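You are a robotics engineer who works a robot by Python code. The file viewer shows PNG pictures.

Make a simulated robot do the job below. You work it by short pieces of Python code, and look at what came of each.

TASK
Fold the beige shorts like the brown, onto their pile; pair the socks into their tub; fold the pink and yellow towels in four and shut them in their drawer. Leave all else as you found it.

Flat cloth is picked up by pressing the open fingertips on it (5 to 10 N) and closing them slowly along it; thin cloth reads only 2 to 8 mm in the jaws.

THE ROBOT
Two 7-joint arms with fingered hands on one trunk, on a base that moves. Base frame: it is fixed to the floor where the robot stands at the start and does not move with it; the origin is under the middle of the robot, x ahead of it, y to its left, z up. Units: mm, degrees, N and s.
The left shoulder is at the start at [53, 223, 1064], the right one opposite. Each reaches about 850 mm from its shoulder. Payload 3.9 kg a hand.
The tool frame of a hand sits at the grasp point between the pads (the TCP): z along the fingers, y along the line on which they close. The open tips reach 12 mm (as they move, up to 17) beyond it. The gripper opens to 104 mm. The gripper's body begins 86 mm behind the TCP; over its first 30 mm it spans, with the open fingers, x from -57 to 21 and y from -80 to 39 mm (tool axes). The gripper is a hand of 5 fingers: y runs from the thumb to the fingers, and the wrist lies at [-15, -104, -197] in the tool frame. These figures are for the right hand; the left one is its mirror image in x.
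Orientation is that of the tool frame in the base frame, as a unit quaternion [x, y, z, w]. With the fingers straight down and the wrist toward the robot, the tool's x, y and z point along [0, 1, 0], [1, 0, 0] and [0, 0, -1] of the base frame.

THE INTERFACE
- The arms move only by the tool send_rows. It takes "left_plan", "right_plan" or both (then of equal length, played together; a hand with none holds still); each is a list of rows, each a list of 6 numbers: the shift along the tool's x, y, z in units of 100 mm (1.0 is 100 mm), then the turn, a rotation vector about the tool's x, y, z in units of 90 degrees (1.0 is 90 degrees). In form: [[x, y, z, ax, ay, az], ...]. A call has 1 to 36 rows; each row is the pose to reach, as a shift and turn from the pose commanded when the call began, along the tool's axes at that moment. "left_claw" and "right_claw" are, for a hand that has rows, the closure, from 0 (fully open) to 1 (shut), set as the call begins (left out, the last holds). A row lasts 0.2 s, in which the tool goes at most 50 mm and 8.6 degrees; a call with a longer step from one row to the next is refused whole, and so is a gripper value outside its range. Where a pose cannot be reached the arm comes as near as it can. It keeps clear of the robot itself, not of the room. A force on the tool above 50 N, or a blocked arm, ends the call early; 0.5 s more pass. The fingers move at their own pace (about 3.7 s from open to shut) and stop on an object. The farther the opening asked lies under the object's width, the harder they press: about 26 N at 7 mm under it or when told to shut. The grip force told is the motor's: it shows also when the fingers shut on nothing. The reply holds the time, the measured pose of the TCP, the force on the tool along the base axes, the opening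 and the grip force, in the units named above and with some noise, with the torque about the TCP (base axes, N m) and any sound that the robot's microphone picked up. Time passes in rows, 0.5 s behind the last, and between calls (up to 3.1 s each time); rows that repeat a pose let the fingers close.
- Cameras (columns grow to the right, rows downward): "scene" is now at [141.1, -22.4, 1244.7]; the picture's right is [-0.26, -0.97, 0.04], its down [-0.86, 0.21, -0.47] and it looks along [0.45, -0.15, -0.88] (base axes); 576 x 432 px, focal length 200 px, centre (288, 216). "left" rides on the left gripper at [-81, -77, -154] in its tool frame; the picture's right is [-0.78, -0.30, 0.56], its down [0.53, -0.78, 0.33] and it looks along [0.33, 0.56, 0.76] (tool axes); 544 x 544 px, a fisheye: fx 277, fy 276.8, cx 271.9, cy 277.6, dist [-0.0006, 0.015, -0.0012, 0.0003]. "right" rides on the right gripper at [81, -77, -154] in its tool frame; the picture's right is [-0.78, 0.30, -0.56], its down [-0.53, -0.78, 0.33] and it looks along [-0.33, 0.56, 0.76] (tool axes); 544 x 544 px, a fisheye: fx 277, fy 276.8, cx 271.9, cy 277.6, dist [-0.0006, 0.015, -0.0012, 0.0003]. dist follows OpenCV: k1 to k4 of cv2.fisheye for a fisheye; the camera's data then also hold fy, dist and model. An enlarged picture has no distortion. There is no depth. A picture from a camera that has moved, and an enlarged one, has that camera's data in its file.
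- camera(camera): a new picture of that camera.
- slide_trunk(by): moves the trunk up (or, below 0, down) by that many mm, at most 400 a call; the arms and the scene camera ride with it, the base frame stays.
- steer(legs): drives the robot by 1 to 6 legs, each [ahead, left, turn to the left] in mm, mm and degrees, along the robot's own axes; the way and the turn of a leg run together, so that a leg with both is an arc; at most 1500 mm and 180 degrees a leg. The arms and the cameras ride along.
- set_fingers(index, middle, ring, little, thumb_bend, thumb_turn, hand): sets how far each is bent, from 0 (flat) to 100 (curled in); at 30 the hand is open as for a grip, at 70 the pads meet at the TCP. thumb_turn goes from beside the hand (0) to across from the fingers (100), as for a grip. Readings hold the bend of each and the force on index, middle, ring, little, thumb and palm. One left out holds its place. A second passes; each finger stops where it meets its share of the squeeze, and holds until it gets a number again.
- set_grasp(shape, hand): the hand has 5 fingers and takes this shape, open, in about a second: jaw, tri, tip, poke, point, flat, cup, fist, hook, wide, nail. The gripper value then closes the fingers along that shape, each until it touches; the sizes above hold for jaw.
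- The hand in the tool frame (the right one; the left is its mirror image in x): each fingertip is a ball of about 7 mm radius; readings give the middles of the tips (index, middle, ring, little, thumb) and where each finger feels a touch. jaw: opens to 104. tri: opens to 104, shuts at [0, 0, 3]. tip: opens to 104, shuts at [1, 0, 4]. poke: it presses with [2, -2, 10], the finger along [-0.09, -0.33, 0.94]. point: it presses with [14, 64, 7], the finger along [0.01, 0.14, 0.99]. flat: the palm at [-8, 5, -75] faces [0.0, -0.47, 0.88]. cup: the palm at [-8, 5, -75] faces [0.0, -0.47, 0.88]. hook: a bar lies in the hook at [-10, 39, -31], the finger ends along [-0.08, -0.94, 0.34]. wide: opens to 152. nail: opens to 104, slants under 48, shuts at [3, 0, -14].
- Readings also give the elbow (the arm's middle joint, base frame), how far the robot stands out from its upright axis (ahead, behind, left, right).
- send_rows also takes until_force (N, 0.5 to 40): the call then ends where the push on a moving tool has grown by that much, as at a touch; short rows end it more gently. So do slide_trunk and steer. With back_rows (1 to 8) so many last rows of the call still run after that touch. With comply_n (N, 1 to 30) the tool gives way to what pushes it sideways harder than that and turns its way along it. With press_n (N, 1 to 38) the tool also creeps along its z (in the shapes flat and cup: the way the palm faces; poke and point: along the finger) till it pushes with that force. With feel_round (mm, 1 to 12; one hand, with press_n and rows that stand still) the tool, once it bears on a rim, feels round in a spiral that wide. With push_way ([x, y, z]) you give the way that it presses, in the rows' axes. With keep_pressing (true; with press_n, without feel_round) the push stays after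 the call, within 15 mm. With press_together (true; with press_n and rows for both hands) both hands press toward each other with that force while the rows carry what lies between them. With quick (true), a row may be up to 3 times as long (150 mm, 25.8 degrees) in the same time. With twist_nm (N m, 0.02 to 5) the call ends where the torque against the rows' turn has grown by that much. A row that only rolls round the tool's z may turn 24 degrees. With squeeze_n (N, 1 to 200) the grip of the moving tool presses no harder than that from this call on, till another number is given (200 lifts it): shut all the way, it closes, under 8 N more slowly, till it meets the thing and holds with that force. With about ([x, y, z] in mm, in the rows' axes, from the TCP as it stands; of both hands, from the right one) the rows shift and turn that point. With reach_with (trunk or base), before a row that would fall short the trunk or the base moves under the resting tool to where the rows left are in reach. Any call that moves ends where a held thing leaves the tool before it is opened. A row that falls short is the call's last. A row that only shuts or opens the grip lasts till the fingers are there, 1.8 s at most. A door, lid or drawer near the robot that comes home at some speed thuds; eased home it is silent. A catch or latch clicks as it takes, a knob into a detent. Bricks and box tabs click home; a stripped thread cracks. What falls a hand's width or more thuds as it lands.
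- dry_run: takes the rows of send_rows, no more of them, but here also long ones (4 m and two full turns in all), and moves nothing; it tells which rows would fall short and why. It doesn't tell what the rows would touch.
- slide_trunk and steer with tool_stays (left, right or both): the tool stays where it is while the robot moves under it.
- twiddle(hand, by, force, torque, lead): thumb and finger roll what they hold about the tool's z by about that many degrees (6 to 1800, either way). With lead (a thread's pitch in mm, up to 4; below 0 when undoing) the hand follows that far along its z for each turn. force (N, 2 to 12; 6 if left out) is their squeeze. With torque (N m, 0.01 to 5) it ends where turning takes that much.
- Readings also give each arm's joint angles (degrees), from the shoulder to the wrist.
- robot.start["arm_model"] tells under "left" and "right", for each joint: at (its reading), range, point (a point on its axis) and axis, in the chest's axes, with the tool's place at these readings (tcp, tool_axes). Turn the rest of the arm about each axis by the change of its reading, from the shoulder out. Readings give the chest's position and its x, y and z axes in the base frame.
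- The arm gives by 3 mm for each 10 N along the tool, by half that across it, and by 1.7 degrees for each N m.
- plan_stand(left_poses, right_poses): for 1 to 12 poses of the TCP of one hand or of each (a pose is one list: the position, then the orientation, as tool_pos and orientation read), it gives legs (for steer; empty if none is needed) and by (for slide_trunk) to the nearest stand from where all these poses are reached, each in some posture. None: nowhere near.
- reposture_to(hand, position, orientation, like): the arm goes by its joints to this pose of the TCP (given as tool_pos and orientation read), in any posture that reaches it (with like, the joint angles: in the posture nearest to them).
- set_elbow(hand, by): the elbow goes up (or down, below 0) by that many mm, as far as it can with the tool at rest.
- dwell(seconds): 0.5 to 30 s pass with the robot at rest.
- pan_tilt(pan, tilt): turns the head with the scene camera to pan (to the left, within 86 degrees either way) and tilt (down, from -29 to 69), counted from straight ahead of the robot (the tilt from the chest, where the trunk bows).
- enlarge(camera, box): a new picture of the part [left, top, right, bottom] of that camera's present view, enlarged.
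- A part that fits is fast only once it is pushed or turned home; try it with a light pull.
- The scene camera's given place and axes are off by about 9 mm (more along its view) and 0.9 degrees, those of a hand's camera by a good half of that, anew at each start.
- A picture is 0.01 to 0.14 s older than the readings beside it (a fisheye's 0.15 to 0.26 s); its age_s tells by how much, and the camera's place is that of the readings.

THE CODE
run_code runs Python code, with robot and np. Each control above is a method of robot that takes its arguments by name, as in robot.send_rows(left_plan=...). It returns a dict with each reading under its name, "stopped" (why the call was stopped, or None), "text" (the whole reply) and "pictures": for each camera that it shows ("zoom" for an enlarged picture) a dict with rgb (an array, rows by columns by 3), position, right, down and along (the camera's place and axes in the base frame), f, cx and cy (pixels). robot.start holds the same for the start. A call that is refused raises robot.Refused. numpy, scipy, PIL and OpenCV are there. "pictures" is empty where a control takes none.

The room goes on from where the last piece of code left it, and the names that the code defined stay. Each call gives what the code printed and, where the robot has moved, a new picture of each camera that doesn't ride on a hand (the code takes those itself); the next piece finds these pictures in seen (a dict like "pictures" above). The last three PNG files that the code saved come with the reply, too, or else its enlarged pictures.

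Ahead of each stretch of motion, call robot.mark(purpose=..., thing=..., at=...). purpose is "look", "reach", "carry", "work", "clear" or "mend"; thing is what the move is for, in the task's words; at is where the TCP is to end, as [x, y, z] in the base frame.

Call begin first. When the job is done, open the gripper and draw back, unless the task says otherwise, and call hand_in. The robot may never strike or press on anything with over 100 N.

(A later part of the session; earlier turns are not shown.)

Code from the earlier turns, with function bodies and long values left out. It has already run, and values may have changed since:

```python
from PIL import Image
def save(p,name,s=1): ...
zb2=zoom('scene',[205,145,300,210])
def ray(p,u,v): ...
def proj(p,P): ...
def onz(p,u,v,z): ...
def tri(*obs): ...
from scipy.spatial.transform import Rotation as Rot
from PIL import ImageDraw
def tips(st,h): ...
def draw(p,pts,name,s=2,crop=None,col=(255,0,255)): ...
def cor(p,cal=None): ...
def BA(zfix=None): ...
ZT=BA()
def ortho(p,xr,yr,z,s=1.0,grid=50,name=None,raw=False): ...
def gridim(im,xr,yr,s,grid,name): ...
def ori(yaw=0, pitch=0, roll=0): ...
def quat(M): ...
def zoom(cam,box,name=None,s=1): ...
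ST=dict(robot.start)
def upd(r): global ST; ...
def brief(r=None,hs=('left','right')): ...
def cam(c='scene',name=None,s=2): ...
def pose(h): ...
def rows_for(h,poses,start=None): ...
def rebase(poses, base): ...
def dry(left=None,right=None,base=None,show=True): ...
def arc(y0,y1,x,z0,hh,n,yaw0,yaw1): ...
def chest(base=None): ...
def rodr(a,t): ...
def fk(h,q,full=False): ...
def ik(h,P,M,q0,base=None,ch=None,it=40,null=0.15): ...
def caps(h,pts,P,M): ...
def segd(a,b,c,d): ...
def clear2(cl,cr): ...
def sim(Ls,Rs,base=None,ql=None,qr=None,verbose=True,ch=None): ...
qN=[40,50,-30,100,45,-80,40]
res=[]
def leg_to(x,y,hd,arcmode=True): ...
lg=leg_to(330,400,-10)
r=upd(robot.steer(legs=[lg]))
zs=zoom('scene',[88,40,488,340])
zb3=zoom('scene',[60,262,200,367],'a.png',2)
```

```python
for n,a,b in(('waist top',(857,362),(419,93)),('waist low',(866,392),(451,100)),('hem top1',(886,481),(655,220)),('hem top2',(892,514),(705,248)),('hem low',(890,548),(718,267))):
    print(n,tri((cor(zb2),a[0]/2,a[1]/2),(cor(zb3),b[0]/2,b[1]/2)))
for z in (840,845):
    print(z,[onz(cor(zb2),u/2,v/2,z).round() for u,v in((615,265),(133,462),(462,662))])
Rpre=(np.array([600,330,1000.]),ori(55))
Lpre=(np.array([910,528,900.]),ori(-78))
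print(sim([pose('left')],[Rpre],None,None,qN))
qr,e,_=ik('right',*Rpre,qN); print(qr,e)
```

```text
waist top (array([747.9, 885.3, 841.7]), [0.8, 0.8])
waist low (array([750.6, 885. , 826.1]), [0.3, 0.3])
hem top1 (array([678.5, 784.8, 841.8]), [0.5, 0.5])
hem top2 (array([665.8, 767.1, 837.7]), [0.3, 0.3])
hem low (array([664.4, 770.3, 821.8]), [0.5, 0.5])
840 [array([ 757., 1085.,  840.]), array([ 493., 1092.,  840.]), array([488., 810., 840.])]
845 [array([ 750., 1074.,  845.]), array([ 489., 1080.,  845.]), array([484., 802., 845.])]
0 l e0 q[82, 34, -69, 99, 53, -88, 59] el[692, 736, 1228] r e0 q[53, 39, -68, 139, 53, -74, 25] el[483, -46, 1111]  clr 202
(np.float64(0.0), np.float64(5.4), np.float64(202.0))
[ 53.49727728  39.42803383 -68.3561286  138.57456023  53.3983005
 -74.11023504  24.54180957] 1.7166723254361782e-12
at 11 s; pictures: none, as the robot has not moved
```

```python
from scipy.interpolate import PchipInterpolator, CubicSpline
from scipy.spatial.transform import Slerp
def path(paths,v=42,w=7.5,ease=True,starts=None,linear=False):
    # paths: dict hand -> list of (P,M), same length; returns dict hand -> list of poses (one a row)
    K=len(next(iter(paths.values()))); fs={}
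    full={h:[(starts or {}).get(h) or pose(h)]+list(ps) for h,ps in paths.items()}
    seg=np.array([max(max(np.linalg.norm(np.asarray(f[i+1][0],float)-f[i][0])/v,np.degrees(Rot.from_matrix(f[i][1].T@f[i+1][1]).magnitude())/w) for f in full.values()) for i in range(K)])+1e-3
    kn=np.r_[0,np.cumsum(seg)]; s=np.linspace(0,kn[-1],600); d=np.zeros(len(s)-1)
    for h,f in full.items():
        Ps=np.array([p for p,m in f],float)
        fp=(lambda t,Ps=Ps:np.stack([np.interp(t,kn,Ps[:,j]) for j in range(3)],-1)) if (linear or K==1) else PchipInterpolator(kn,Ps)
        fr=Slerp(kn,Rot.from_matrix(np.array([m for p,m in f]))); fs[h]=(fp,fr)
        rr=fr(s); d=np.maximum(d,np.maximum(np.linalg.norm(np.diff(fp(s),axis=0),axis=1)/v,np.degrees((rr[:-1].inv()*rr[1:]).magnitude())/w))
    cum=np.r_[0,np.cumsum(d+1e-9)]; tot=cum[-1]
    n=int(np.ceil(tot))
    if ease and tot>1.5:
        n=max(3,int(np.ceil(tot+1.3))); wts=np.ones(n); wts[0]=0.5; wts[-1]=0.35
        if n>4: wts[-2]=0.85
    else: n=max(n,1); wts=np.ones(n)
    t=np.clip(np.interp(np.cumsum(wts)/wts.sum()*tot,cum,s),0,kn[-1])
    return {h:list(zip(fp(t),fr(t).as_matrix())) for h,(fp,fr) in fs.items()}
def send(pp,lc=None,rc=None,hold=0,quiet=False,**kw):
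    n=len(next(iter(pp.values())))
    pp={h:list(p)+[p[-1]]*hold for h,p in pp.items()}; n+=hold
    for i in range(0,n,36):
        a=dict(kw)
        for h,p in pp.items(): a[h+'_plan']=rows_for(h,p[i:i+36])
        if lc is not None and i==0: a['left_claw']=lc
        if rc is not None and i==0: a['right_claw']=rc
        r=upd(robot.send_rows(**a))
        if r['stopped']: break
    if not quiet:
        brief(r,list(pp))
        for h,p in pp.items():
            e=np.linalg.norm(pose(h)[0]-p[-1][0])
            if e>4: print('   off',h,(pose(h)[0]-p[-1][0]).round(1))
    return r
def move(left=None,right=None,v=42,w=7.5,ease=True,linear=False,**kw):
    ps={h:p for h,p in(('left',left),('right',right)) if p}
    return send(path(ps,v,w,ease,linear=linear),**kw)
def W(x,y,z,yaw=0,pitch=0,roll=0): return (np.array([x,y,z],float),ori(yaw,pitch,roll))
def drys(left=None,right=None,base=None):
    r=dry(left,right,base,show=False)
    print('\n'.join(l for l in r['text'].split('\n') if 'fingertips' not in l))
robot.mark(purpose="reach", thing="beige shorts, hem of the left leg", at=[620,300,980])
Rpre=W(620,300,980,45)
qr,e,_=ik('right',*Rpre,qN); print(qr)
r=upd(robot.reposture_to(hand='right',position=Rpre[0].tolist(),orientation=quat(Rpre[1]),like=qr.tolist())); brief(r)
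ra=arc(622,141,575,835,130,7,80,80); la=arc(528,239,910,835,100,7,-80,-70)
drys([W(910,528,890,-80)]+la,[W(575,622,890,80)]+ra)
```

```text
[ 46.66086584  42.92702961 -64.30019451 137.23807045  47.04767058
 -74.17495012  27.35881403]
t 16.4 stopped None base [334.6, 405.3, -10.3] chest [307.1, 409.8, 1262.3]
  left [893.6, 429.5, 1116.7] F [-0.2, 0.1, -0.1] gap 103.6 grip 0.1 ff [0.0, 0.1, 0.0, 0.0, 0.1, 0.0] q [65, 25, -45, 99, 38, -101, 46]
  right [620.1, 300.0, 980.2] F [0.2, -0.2, -0.2] gap 103.7 grip 0.2 ff [0.0, 0.0, 0.0, 0.0, 0.0, 0.0] q [46, 43, -64, 137, 47, -75, 27]
every row is in reach
at 16 s; pictures: scene
```

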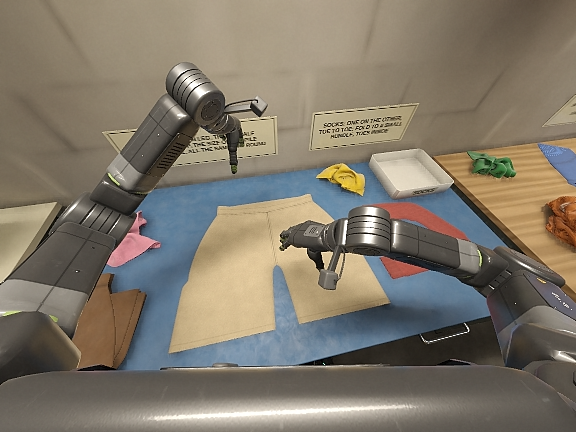

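```python
robot.mark(purpose="reach", thing="beige shorts, left outer edge at waist and hem", at=[575,625,856])
r=move(left=[W(912,525,930,-65),W(912,533,856,-78)],right=[W(578,590,905,76),W(572,625,856,80)],lc=0.36,rc=0.36)
print(r['left_fingertips'],r['right_fingertips'])
pl=cam('left','a.png',1.6); pr=cam('right','b.png',1.6)
```

```text
t 19.8 stopped None base [334.6, 405.3, -10.3] chest [307.4, 412.6, 1262.4]
  left [911.8, 533.7, 857.4] F [-0.2, 0.0, -0.1] gap 67.1 grip 0.1 ff [0.0, 0.1, 0.0, 0.1, 0.0, 0.0] q [45, 33, -41, 64, 81, -68, -60]
  right [571.8, 624.8, 854.7] F [0.1, -0.2, -0.2] gap 66.6 grip 0.1 ff [0.0, 0.0, 0.0, 0.1, 0.0, 0.0] q [45, -10, -92, 90, 40, -59, 9]
   ["left joints allow a turn about the tool's z of: [40.0, -110.0]", "right joints allow a turn about the tool's z of: [30.0, -50.0]"]
[[-5.9, 38.9, 3.8], [11.7, 40.0, 3.6], [26.8, 41.3, 0.4], [43.2, 42.5, -12.0], [0.2, -40.9, 2.5]] [[6.0, 39.5, 4.3], [-10.7, 40.2, 3.6], [-27.3, 40.9, -0.3], [-42.6, 43.2, -11.7], [-0.1, -41.3, 3.1]]
at 20 s; pictures: scene, a.png, b.png
```

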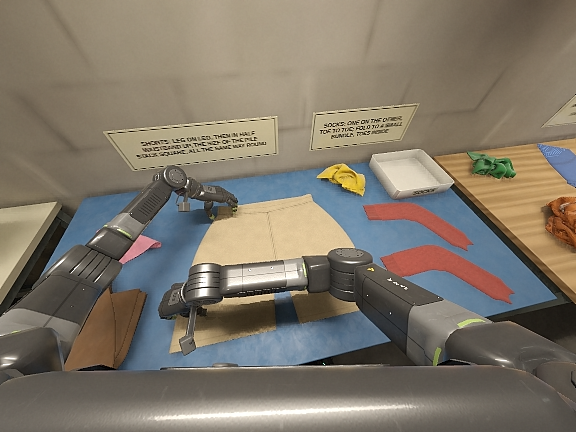

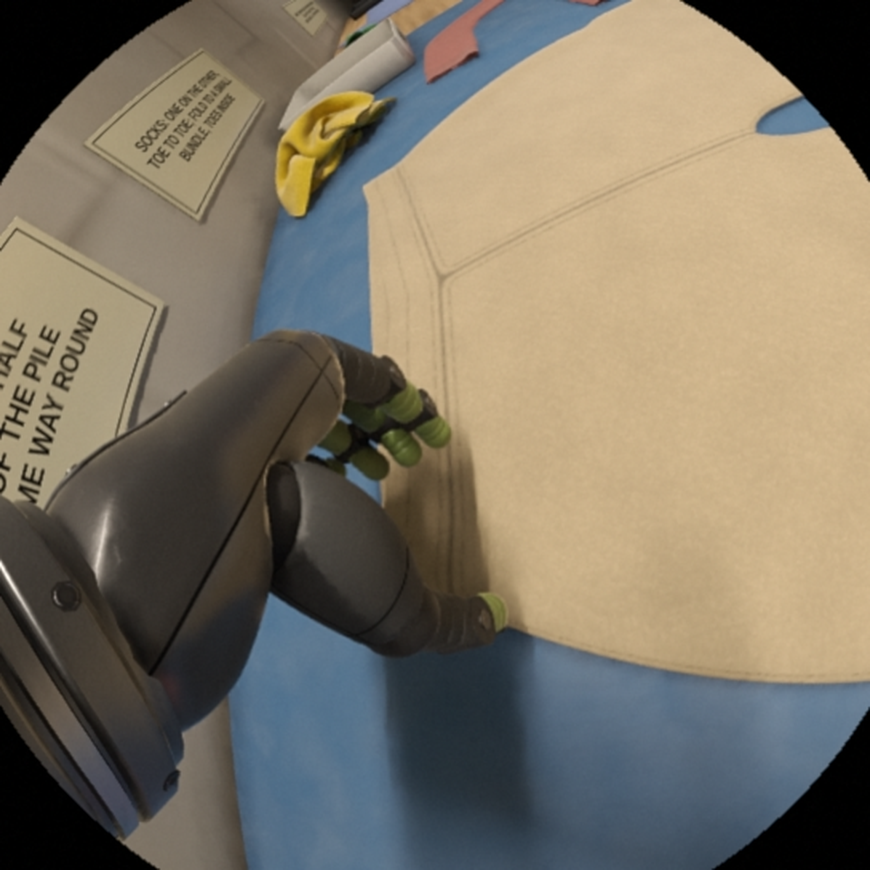

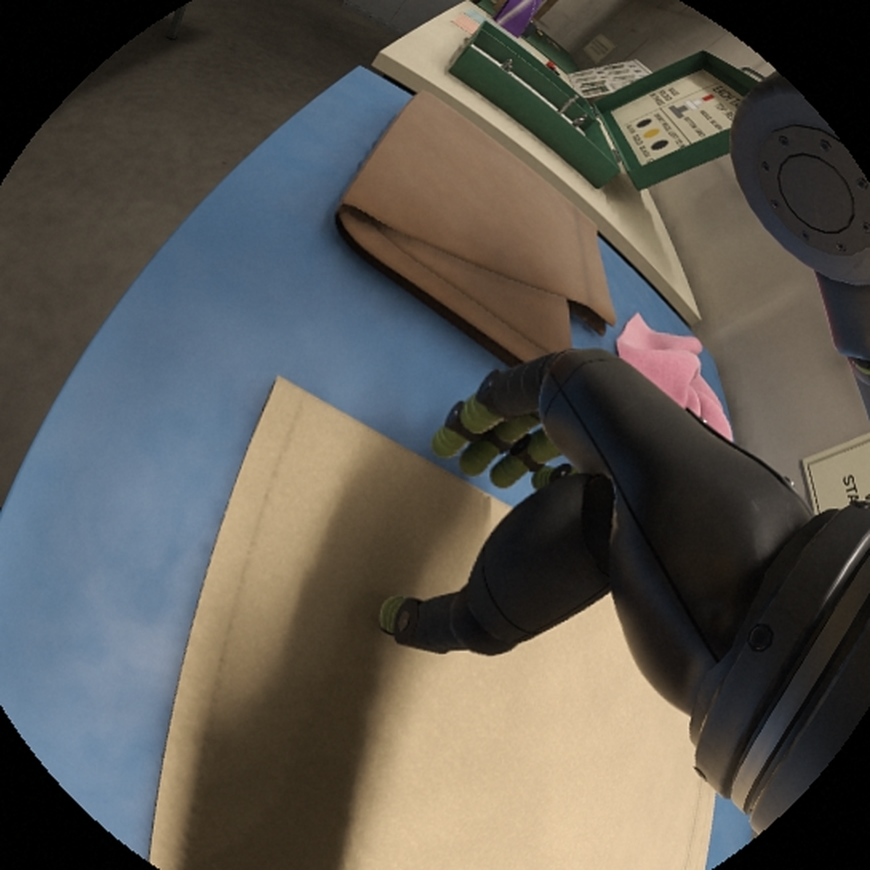

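```python
def overlay(p,xr,yr,z,s,name,pts=(),grid=50):
    im=ortho(p,xr,yr,z,s,grid); d=ImageDraw.Draw(im)
    for P in pts:
        u=(yr[1]-P[1])*s; v=(xr[1]-P[0])*s; d.ellipse([u-7*s,v-7*s,u+7*s,v+7*s],outline=(255,0,255))
    if name: im.save(name)
    return im
def side(ims,name):
    Wd=sum(i.width for i in ims); H=max(i.height for i in ims); o=Image.new('RGB',(Wd,H)); x=0
    for i in ims: o.paste(i,(x,0)); x+=i.width
    o.save(name)
side([overlay(pl,(750,1050),(340,660),ZT+2,2,None,tips(ST,'left')),overlay(pr,(440,740),(500,820),ZT+2,2,None,tips(ST,'right'))],'a.png')
robot.mark(purpose="reach", thing="beige shorts, left outer edge", at=[572,625,833])
pp={h:[(pose(h)[0]+[0,0,-dz],pose(h)[1]) for dz in (7,12,12,12,12,12,12,12)] for h in('left','right')}
r=send(pp,press_n=7)
```

```text
t 21.9 stopped None base [334.6, 405.3, -10.3] chest [306.0, 412.1, 1262.4]
  left [912.1, 533.0, 832.9] F [-1.2, 0.7, 6.5] gap 65.5 grip 0.1 ff [0.1, 0.0, 0.0, 0.1, 0.1, 0.1] q [44, 32, -41, 59, 81, -66, -64]
  right [571.8, 625.2, 830.0] F [0.8, -1.0, 7.5] gap 66.4 grip 0.1 ff [0.0, 0.0, 0.1, 0.1, 0.0, 0.0] q [43, -10, -93, 86, 39, -56, 7]
   ['left_mean force: [-0.62, 0.49, 3.85]', 'right_mean force: [0.63, -0.41, 4.59]', "left joints allow a turn about the tool's z of: [40.0, -110.0]", "right joints allow a turn about the tool's z of: [30.0, -40.0]"]
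   off left [  0.3  -0.7 -12.5]
   off right [  0.    0.4 -12.7]
at 22 s; pictures: scene, a.png
```

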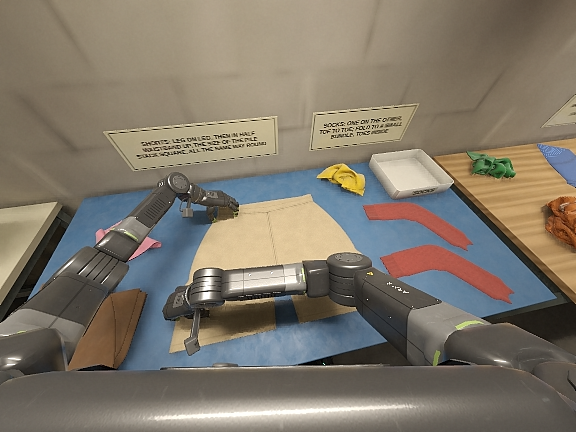

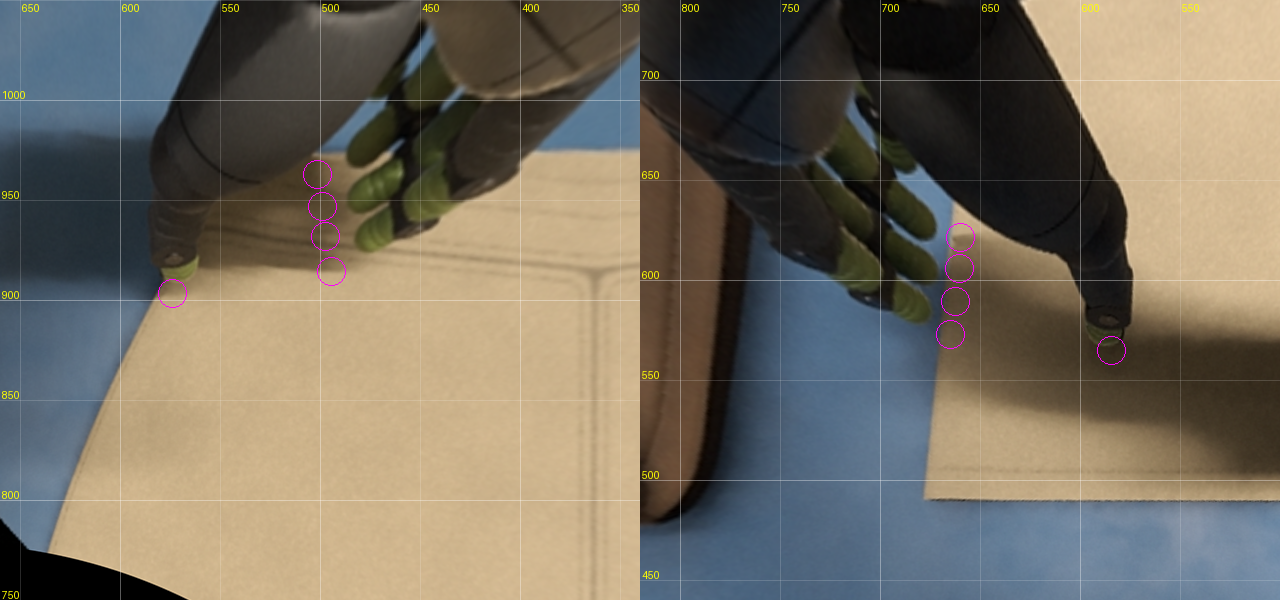

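```python
def pinch(shifts,force=7,n=None,extra=3,**kw):
    pp={}; a={}
    n=n or int(round(max(ST[h+'_finger_gap'] for h in shifts)/104*3.7/0.2))
    for h,s in shifts.items():
        P,M=pose(h); s=np.array(s,float)
        pp[h]=[(P+s*min(1,(i+1)/n),M) for i in range(n+extra)]
        a['lc' if h=='left' else 'rc']=1.0
    return send(pp,press_n=force,**a,**kw)
robot.mark(purpose="work", thing="beige shorts: pinch the left outer edge", at=[567,597,831])
r=pinch({'left':[6,-28,0],'right':[-5,-28,0]})
print(r['left_fingertips'],r['right_fingertips'])
pl=cam('left','a.png',1.6); pr=cam('right','b.png',1.6)
```

```text
t 25.5 stopped None base [334.6, 405.3, -10.3] chest [305.6, 411.7, 1262.4]
  left [916.8, 505.1, 833.5] F [-1.2, 0.2, 7.5] gap 0.0 grip 26.3 ff [0.0, 0.0, 0.1, 0.0, 0.0, 0.1] q [46, 28, -42, 57, 79, -65, -62]
  right [566.7, 597.3, 832.0] F [1.3, -1.2, 7.1] gap 0.0 grip 25.8 ff [0.0, 0.0, 0.1, 0.0, 0.1, 0.0] q [43, -5, -93, 93, 39, -57, 8]
   ['left_mean force: [-1.97, -0.26, 7.47]', 'right_mean force: [1.16, 0.15, 7.52]', "left joints allow a turn about the tool's z of: [30.0, -130.0]", "right joints allow a turn about the tool's z of: [40.0, -60.0]"]
[[-5.9, 0.8, 4.8], [9.9, 1.0, 2.5], [28.3, -0.3, -0.5], [42.6, 1.1, -11.6], [-1.9, -14.4, 3.1]] [[6.5, 2.4, 4.7], [-11.6, 3.6, 4.4], [-28.9, 1.4, 0.9], [-43.0, 1.2, -11.8], [-0.7, -13.4, 2.5]]
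at 26 s; pictures: scene, a.png, b.png
```

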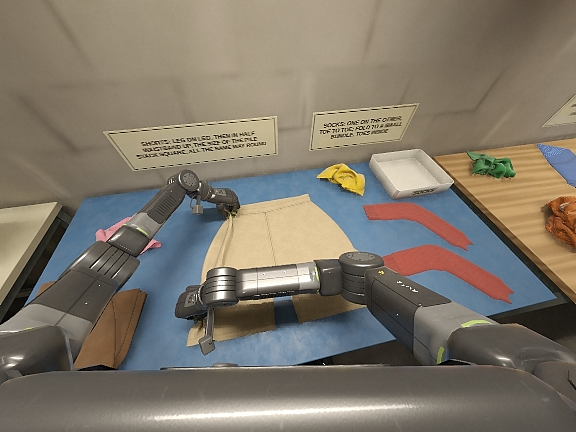

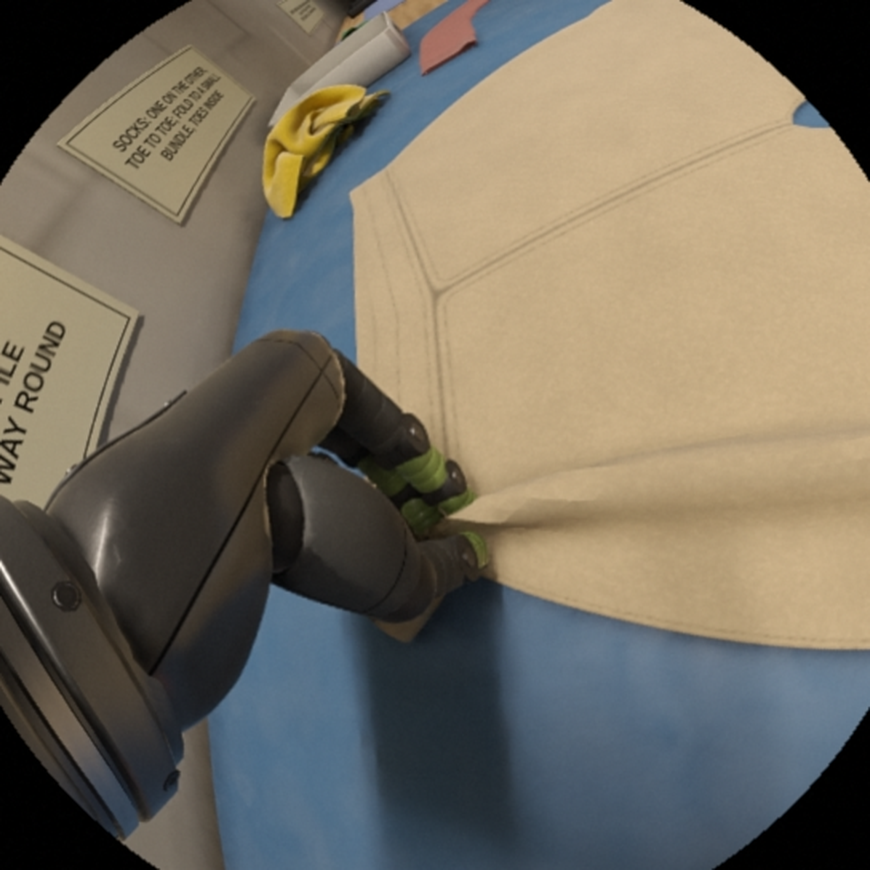

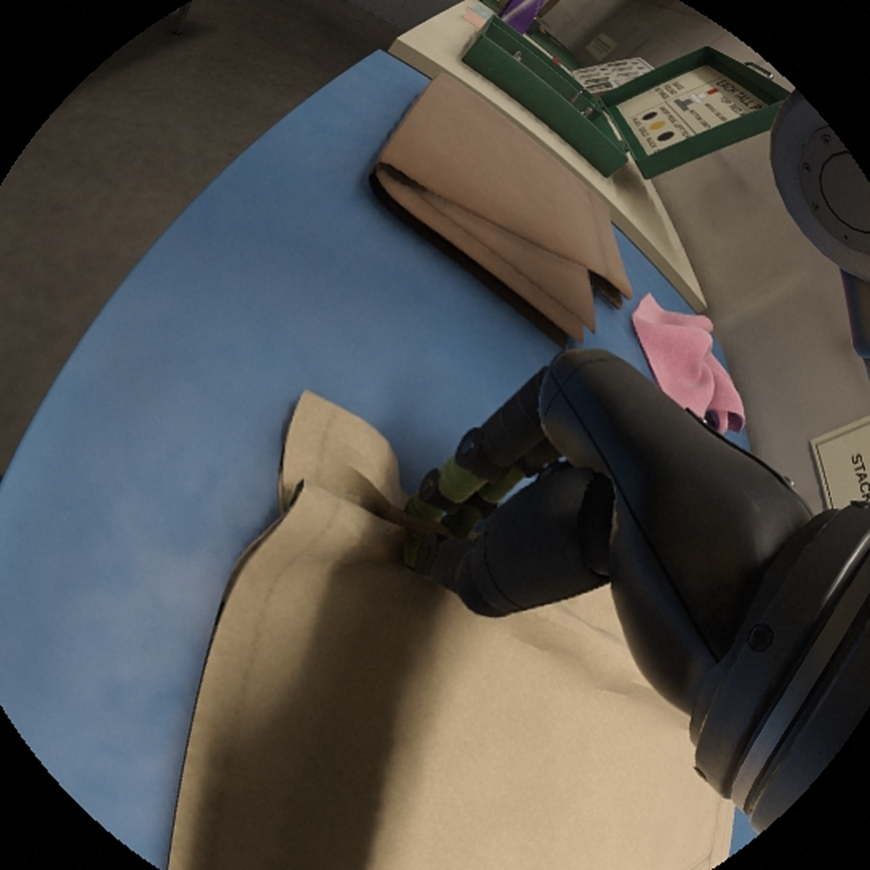

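```python
robot.mark(purpose="work", thing="beige shorts: fold the left leg onto the right", at=[567,365,965])
r=move(left=[W(916,490,875,-78),W(915,440,912,-78),W(915,365,925,-78)],right=[W(567,572,890,80),W(567,490,945,80),W(567,365,965,80)],v=28)
pl=cam('left','a.png',1.6); pr=cam('right','b.png',1.6)
```

```text
t 29.3 stopped None base [334.6, 405.3, -10.3] chest [307.6, 409.9, 1261.8]
  left [915.5, 365.4, 920.3] F [-0.7, 0.2, -0.6] gap 0.0 grip 26.0 ff [0.1, 0.0, 0.0, 0.0, 0.0, 0.0] q [56, 16, -47, 62, 69, -69, -42]
  right [567.7, 364.6, 961.9] F [0.4, -0.2, -0.7] gap 0.0 grip 25.8 ff [0.0, 0.0, 0.0, 0.1, 0.0, 0.0] q [55, 36, -77, 133, 63, -65, 0]
   ["left joints allow a turn about the tool's z of: [30.0, -150.0]", "right joints allow a turn about the tool's z of: [70.0, -210.0]"]
   off left [ 0.5  0.4 -4.7]
at 29 s; pictures: scene, a.png, b.png
```

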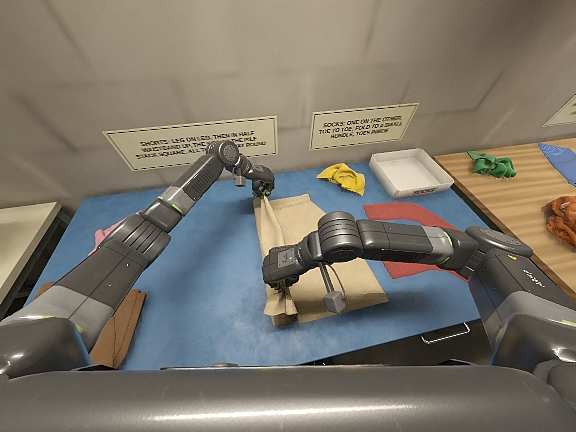

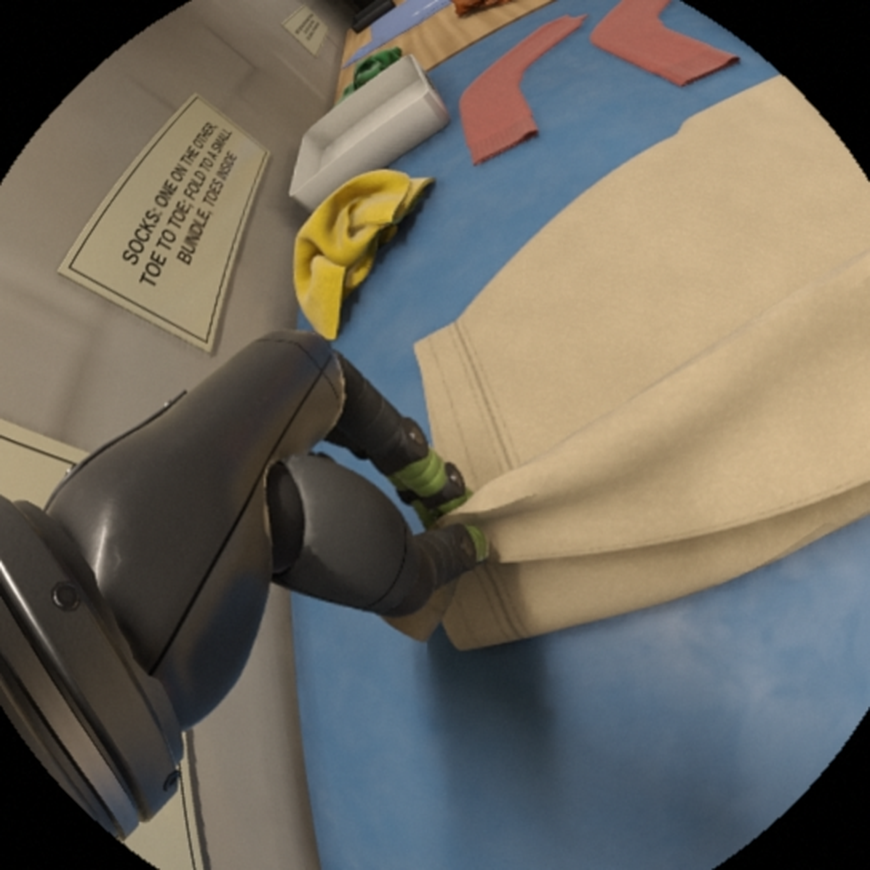

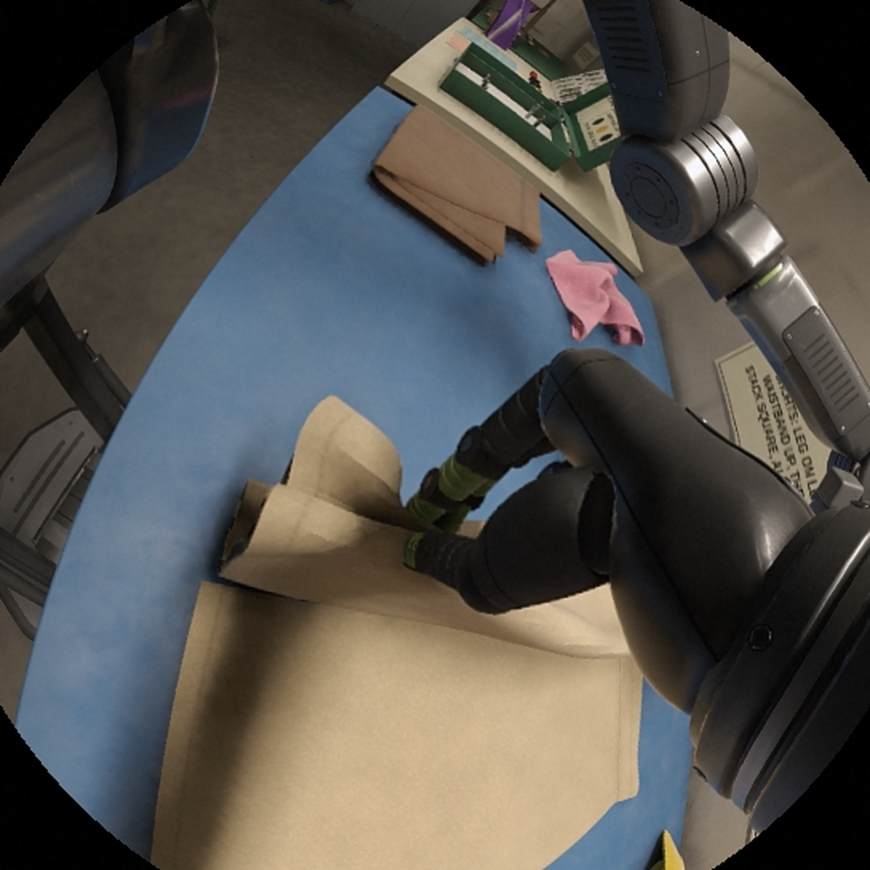

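```python
robot.mark(purpose="work", thing="beige shorts: fold the left leg onto the right", at=[567,146,850])
r=move(left=[W(915,315,912,-80),W(915,270,885,-82),W(915,240,850,-84)],right=[W(567,280,960,84),W(567,195,910,88),W(567,148,852,90)],v=26)
pl=cam('left','a.png',1.6); pr=cam('right','b.png',1.6)
zs=zoom('scene',[200,170,420,335],'c.png',2)
```

```text
t 32.2 stopped None base [334.6, 405.3, -10.3] chest [306.8, 407.7, 1263.7]
  left [914.4, 244.6, 856.7] F [-1.9, 0.0, -0.3] gap 0.0 grip 26.5 ff [0.1, 0.0, 0.1, 0.0, 0.0, 0.0] q [69, -14, -53, 3, 84, -55, -73]
  right [567.1, 151.7, 859.6] F [2.0, 1.0, -0.5] gap 0.0 grip 25.8 ff [0.1, 0.1, 0.1, 0.0, 0.1, 0.0] q [44, 67, -76, 116, 95, -51, -65]
   ['left hand out of reach, approached as far as the arm can: row 11 (row 11: joint 4 at its end (1 is at the shoulder); short by 4.0 mm and 0.0 degrees)', "left joints allow a turn about the tool's z of: [0.0, 0.0]", "right joints allow a turn about the tool's z of: [180.0, -190.0]"]
   off left [-0.6  4.6  6.7]
   off right [0.1 3.7 7.6]
at 32 s; pictures: scene, a.png, b.png, c.png
```

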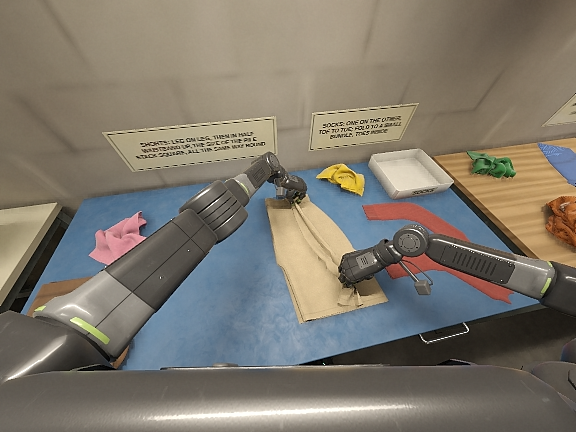

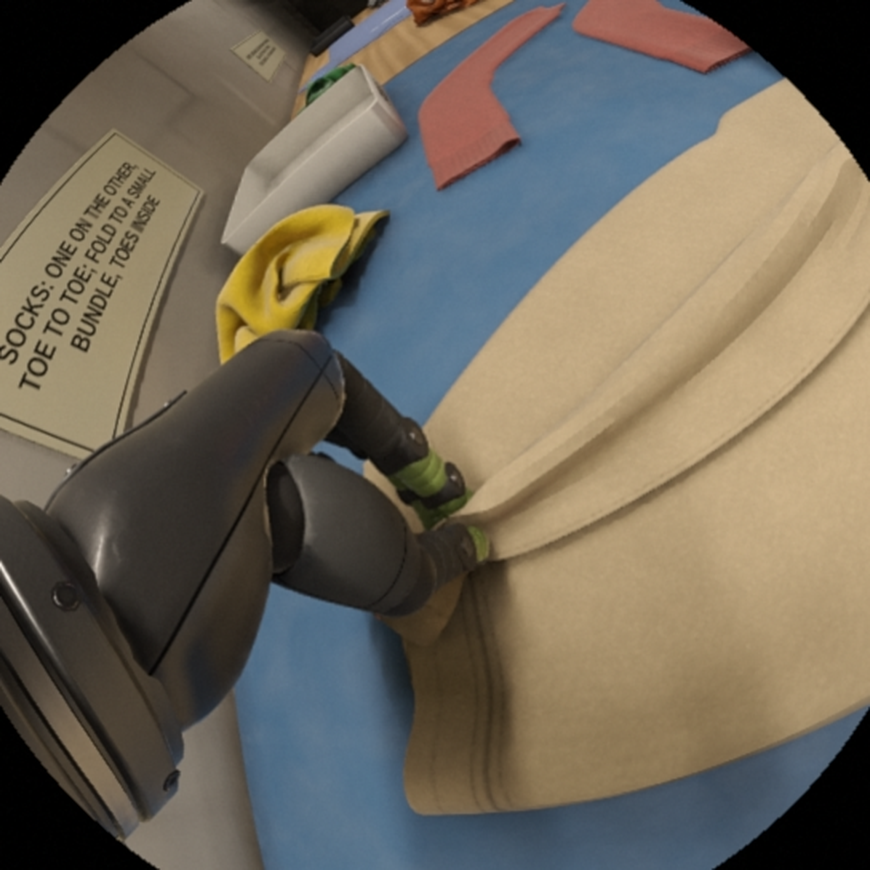

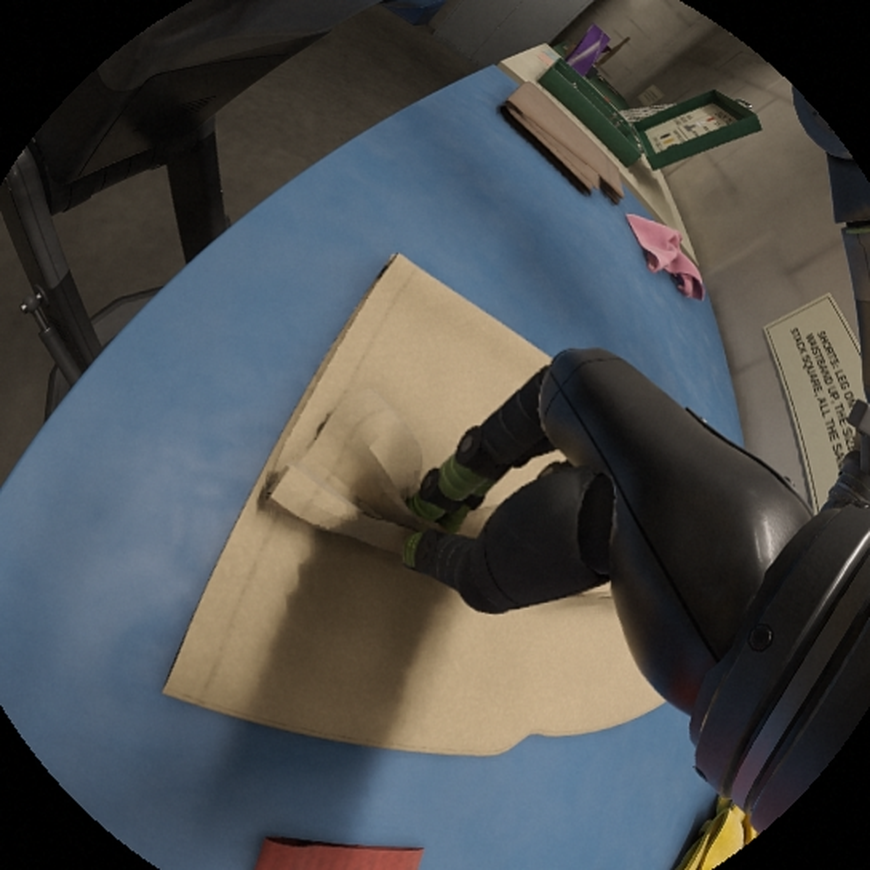

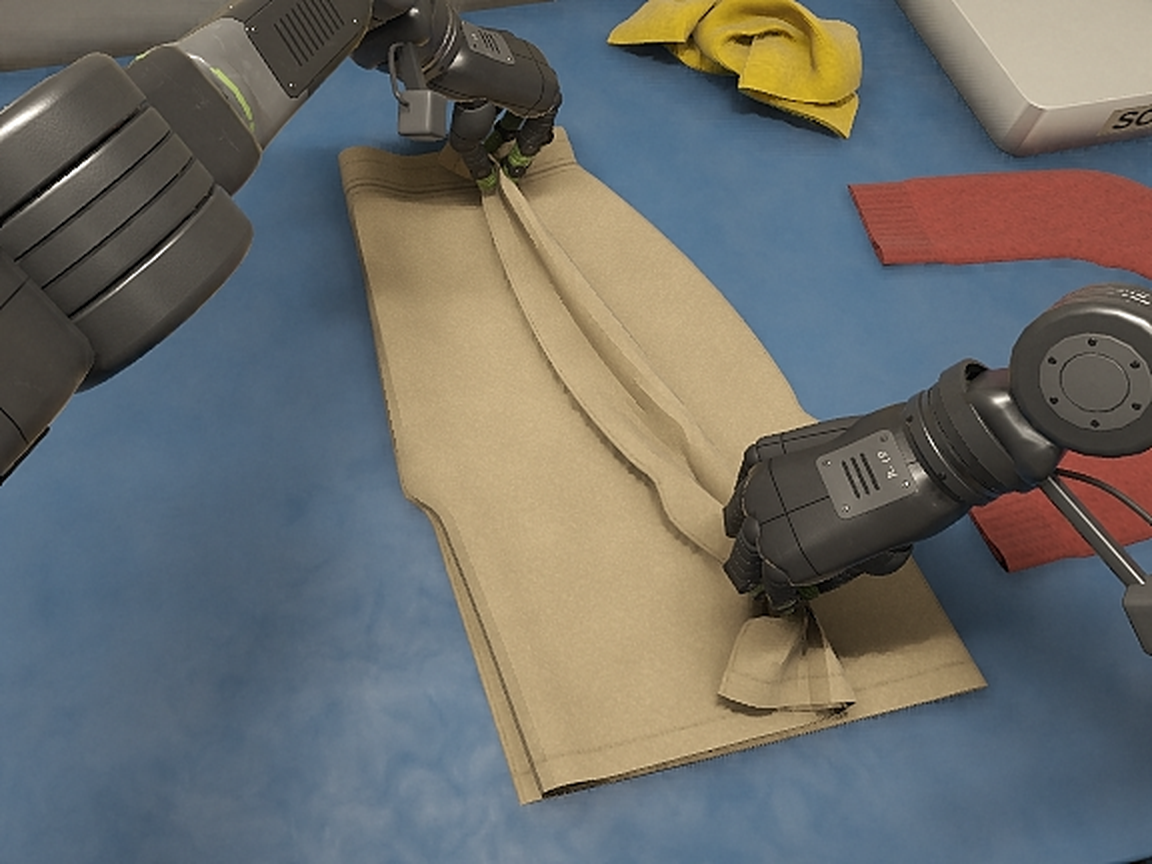

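```python
robot.mark(purpose="clear", thing="beige shorts", at=[590,130,950])
pp=path({'left':[W(905,250,900,-78),W(850,330,960,-55)],'right':[W(567,135,900,88),W(600,90,950,65)]},v=30)
pp={h:[pose(h)]*4+p for h,p in pp.items()}
r=send(pp,lc=0.3,rc=0.3)
zs=zoom('scene',[200,170,420,335],'c.png',2)
```

```text
t 36.5 stopped None base [334.6, 405.3, -10.3] chest [306.4, 408.6, 1262.1]
  left [849.5, 331.4, 960.3] F [-0.2, -0.3, 0.0] gap 71.4 grip 0.1 ff [0.0, 0.1, 0.0, 0.0, 0.0, 0.0] q [61, 26, -67, 91, 55, -63, 14]
  right [600.1, 90.3, 950.3] F [-0.1, -0.1, -0.3] gap 71.6 grip 0.1 ff [0.0, 0.0, 0.1, 0.0, 0.0, 0.1] q [49, 80, -68, 121, 102, -49, -48]
   ["left joints allow a turn about the tool's z of: [100.0, -160.0]", "right joints allow a turn about the tool's z of: [160.0, -170.0]"]
at 36 s; pictures: scene, c.png
```

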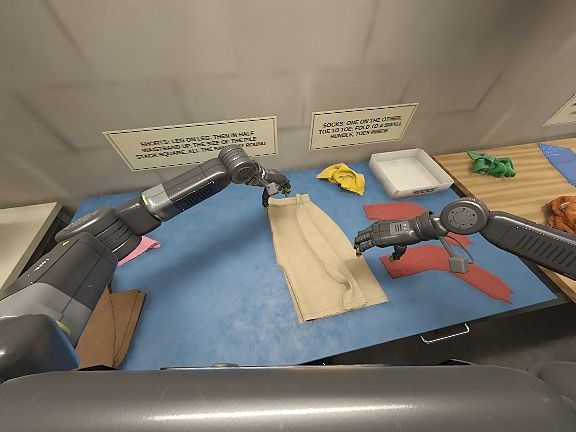

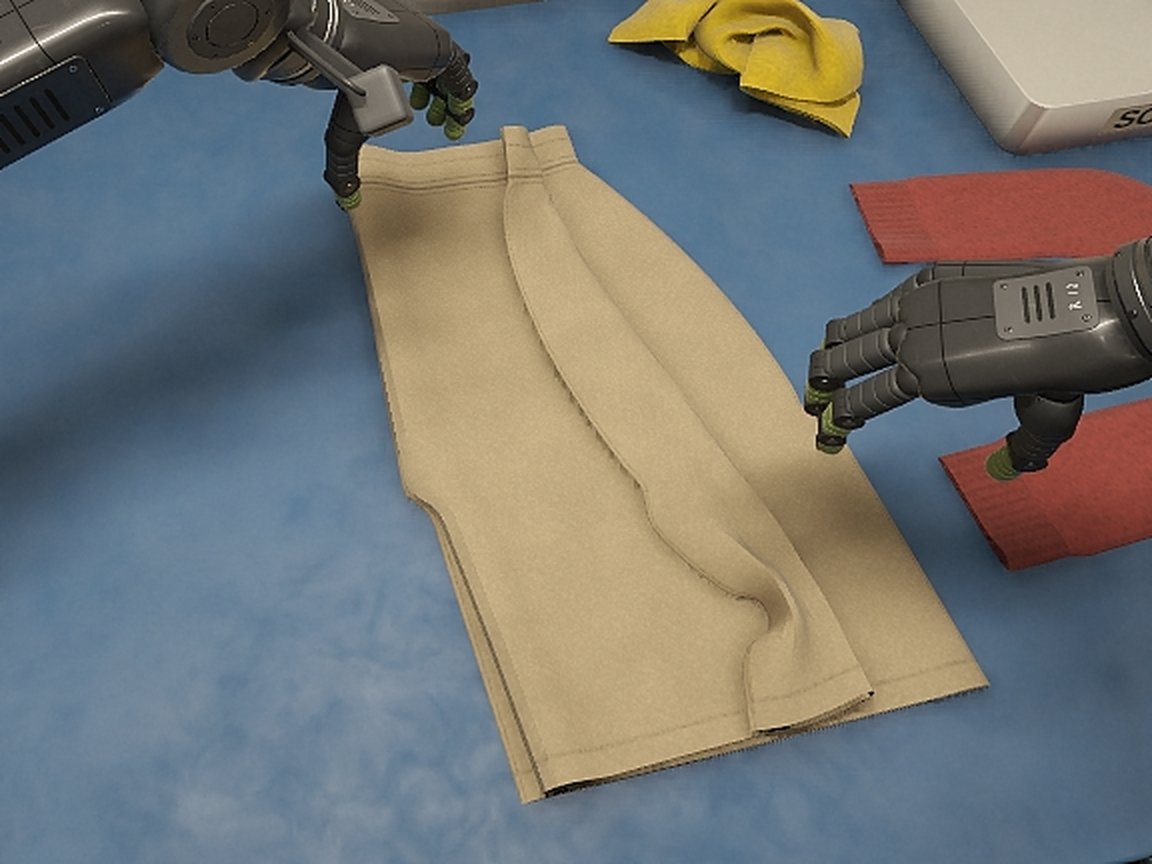

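```python
ortho(zs,(440,1040),(-20,460),ZT+5,1.6,50,'a.png')
pl=cam('left','b.png',1.6); pr=cam('right','c.png',1.6)
```

```text
at 36 s; pictures: a.png, b.png, c.png
```

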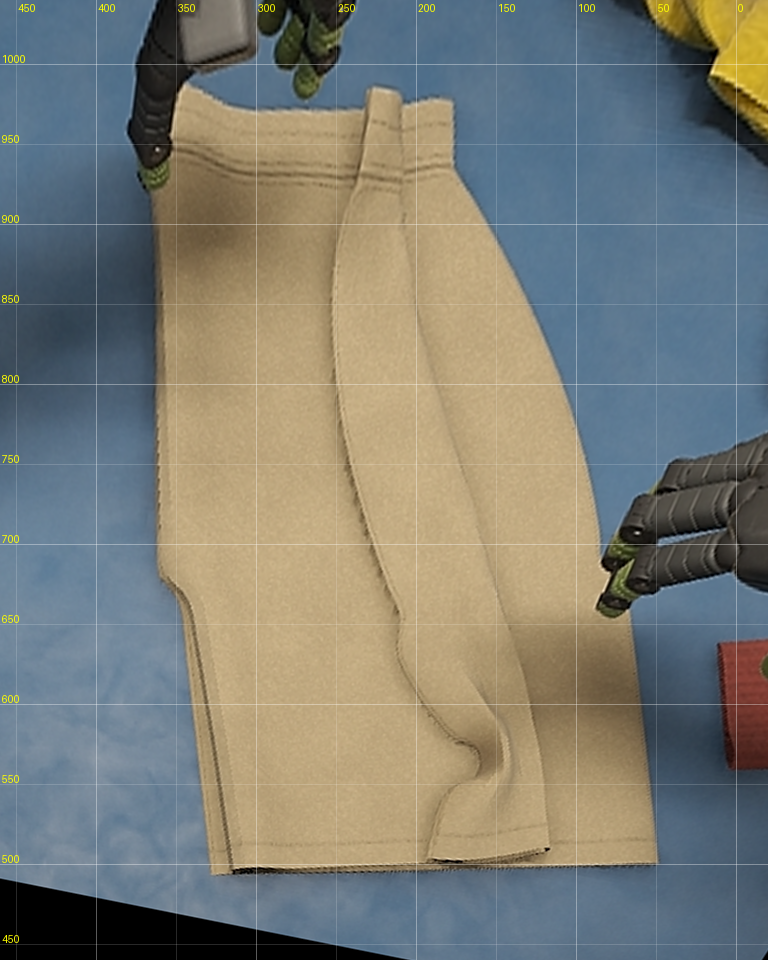

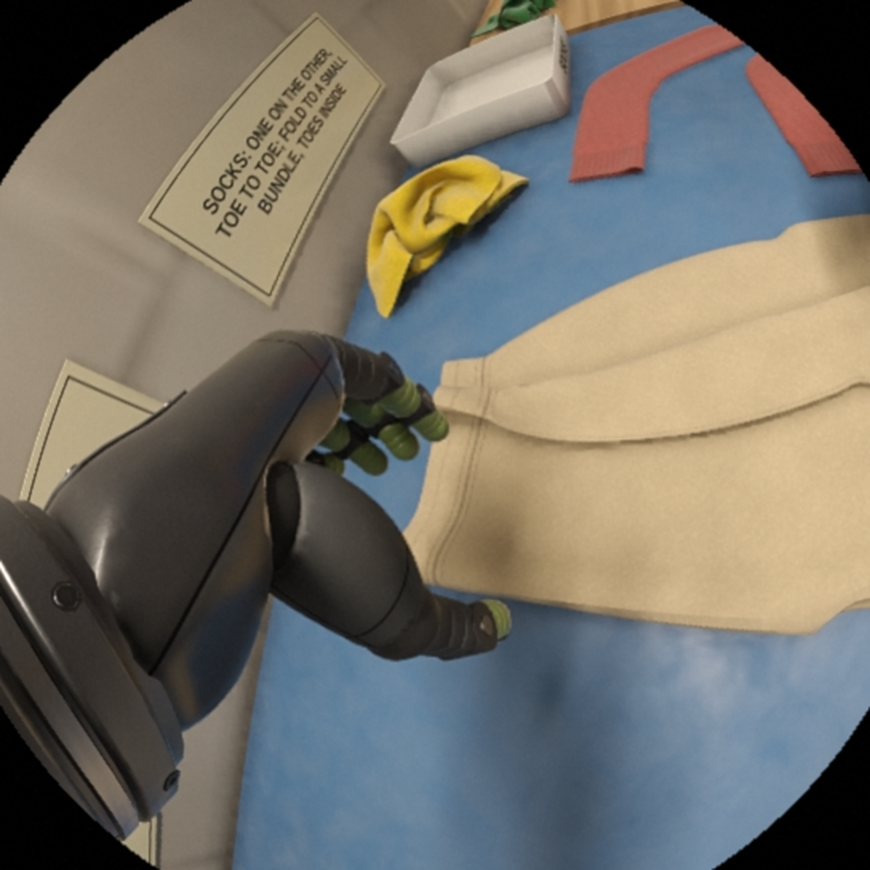

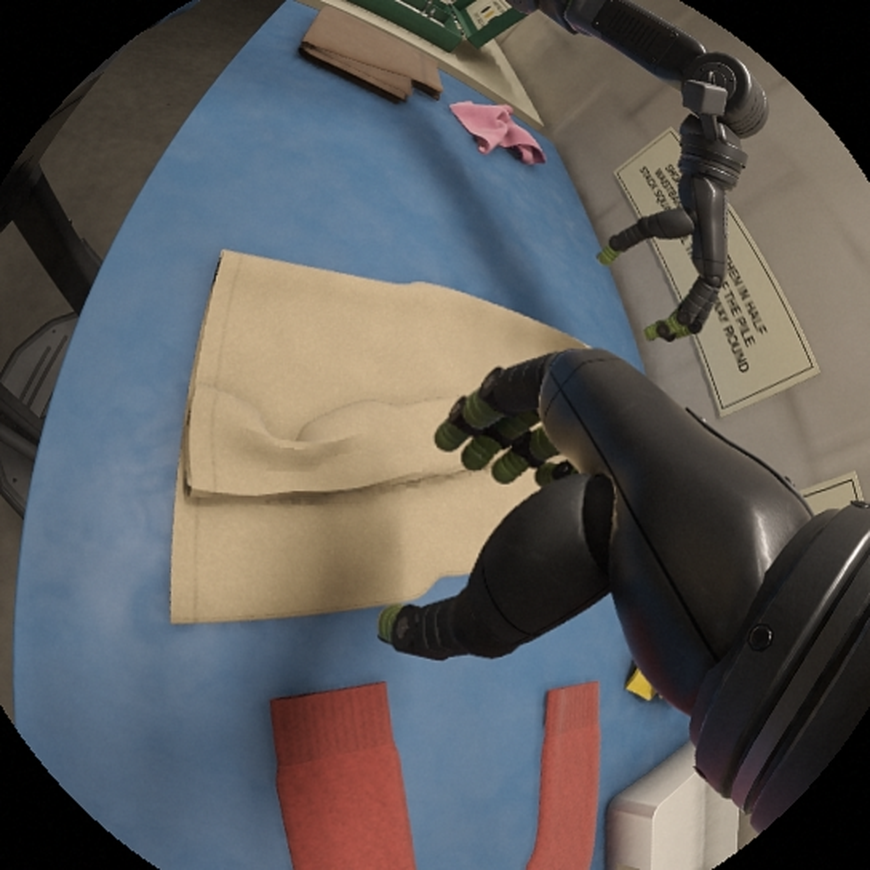

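```python
zk=zoom('scene',[325,265,385,310],'a.png',2)
zk2=zoom('right',[100,215,260,375],'b.png',1.8)
zk3=zoom('left',[270,190,450,370],'c.png',1.8)
```

```text
at 36 s; pictures: a.png, b.png, c.png
```

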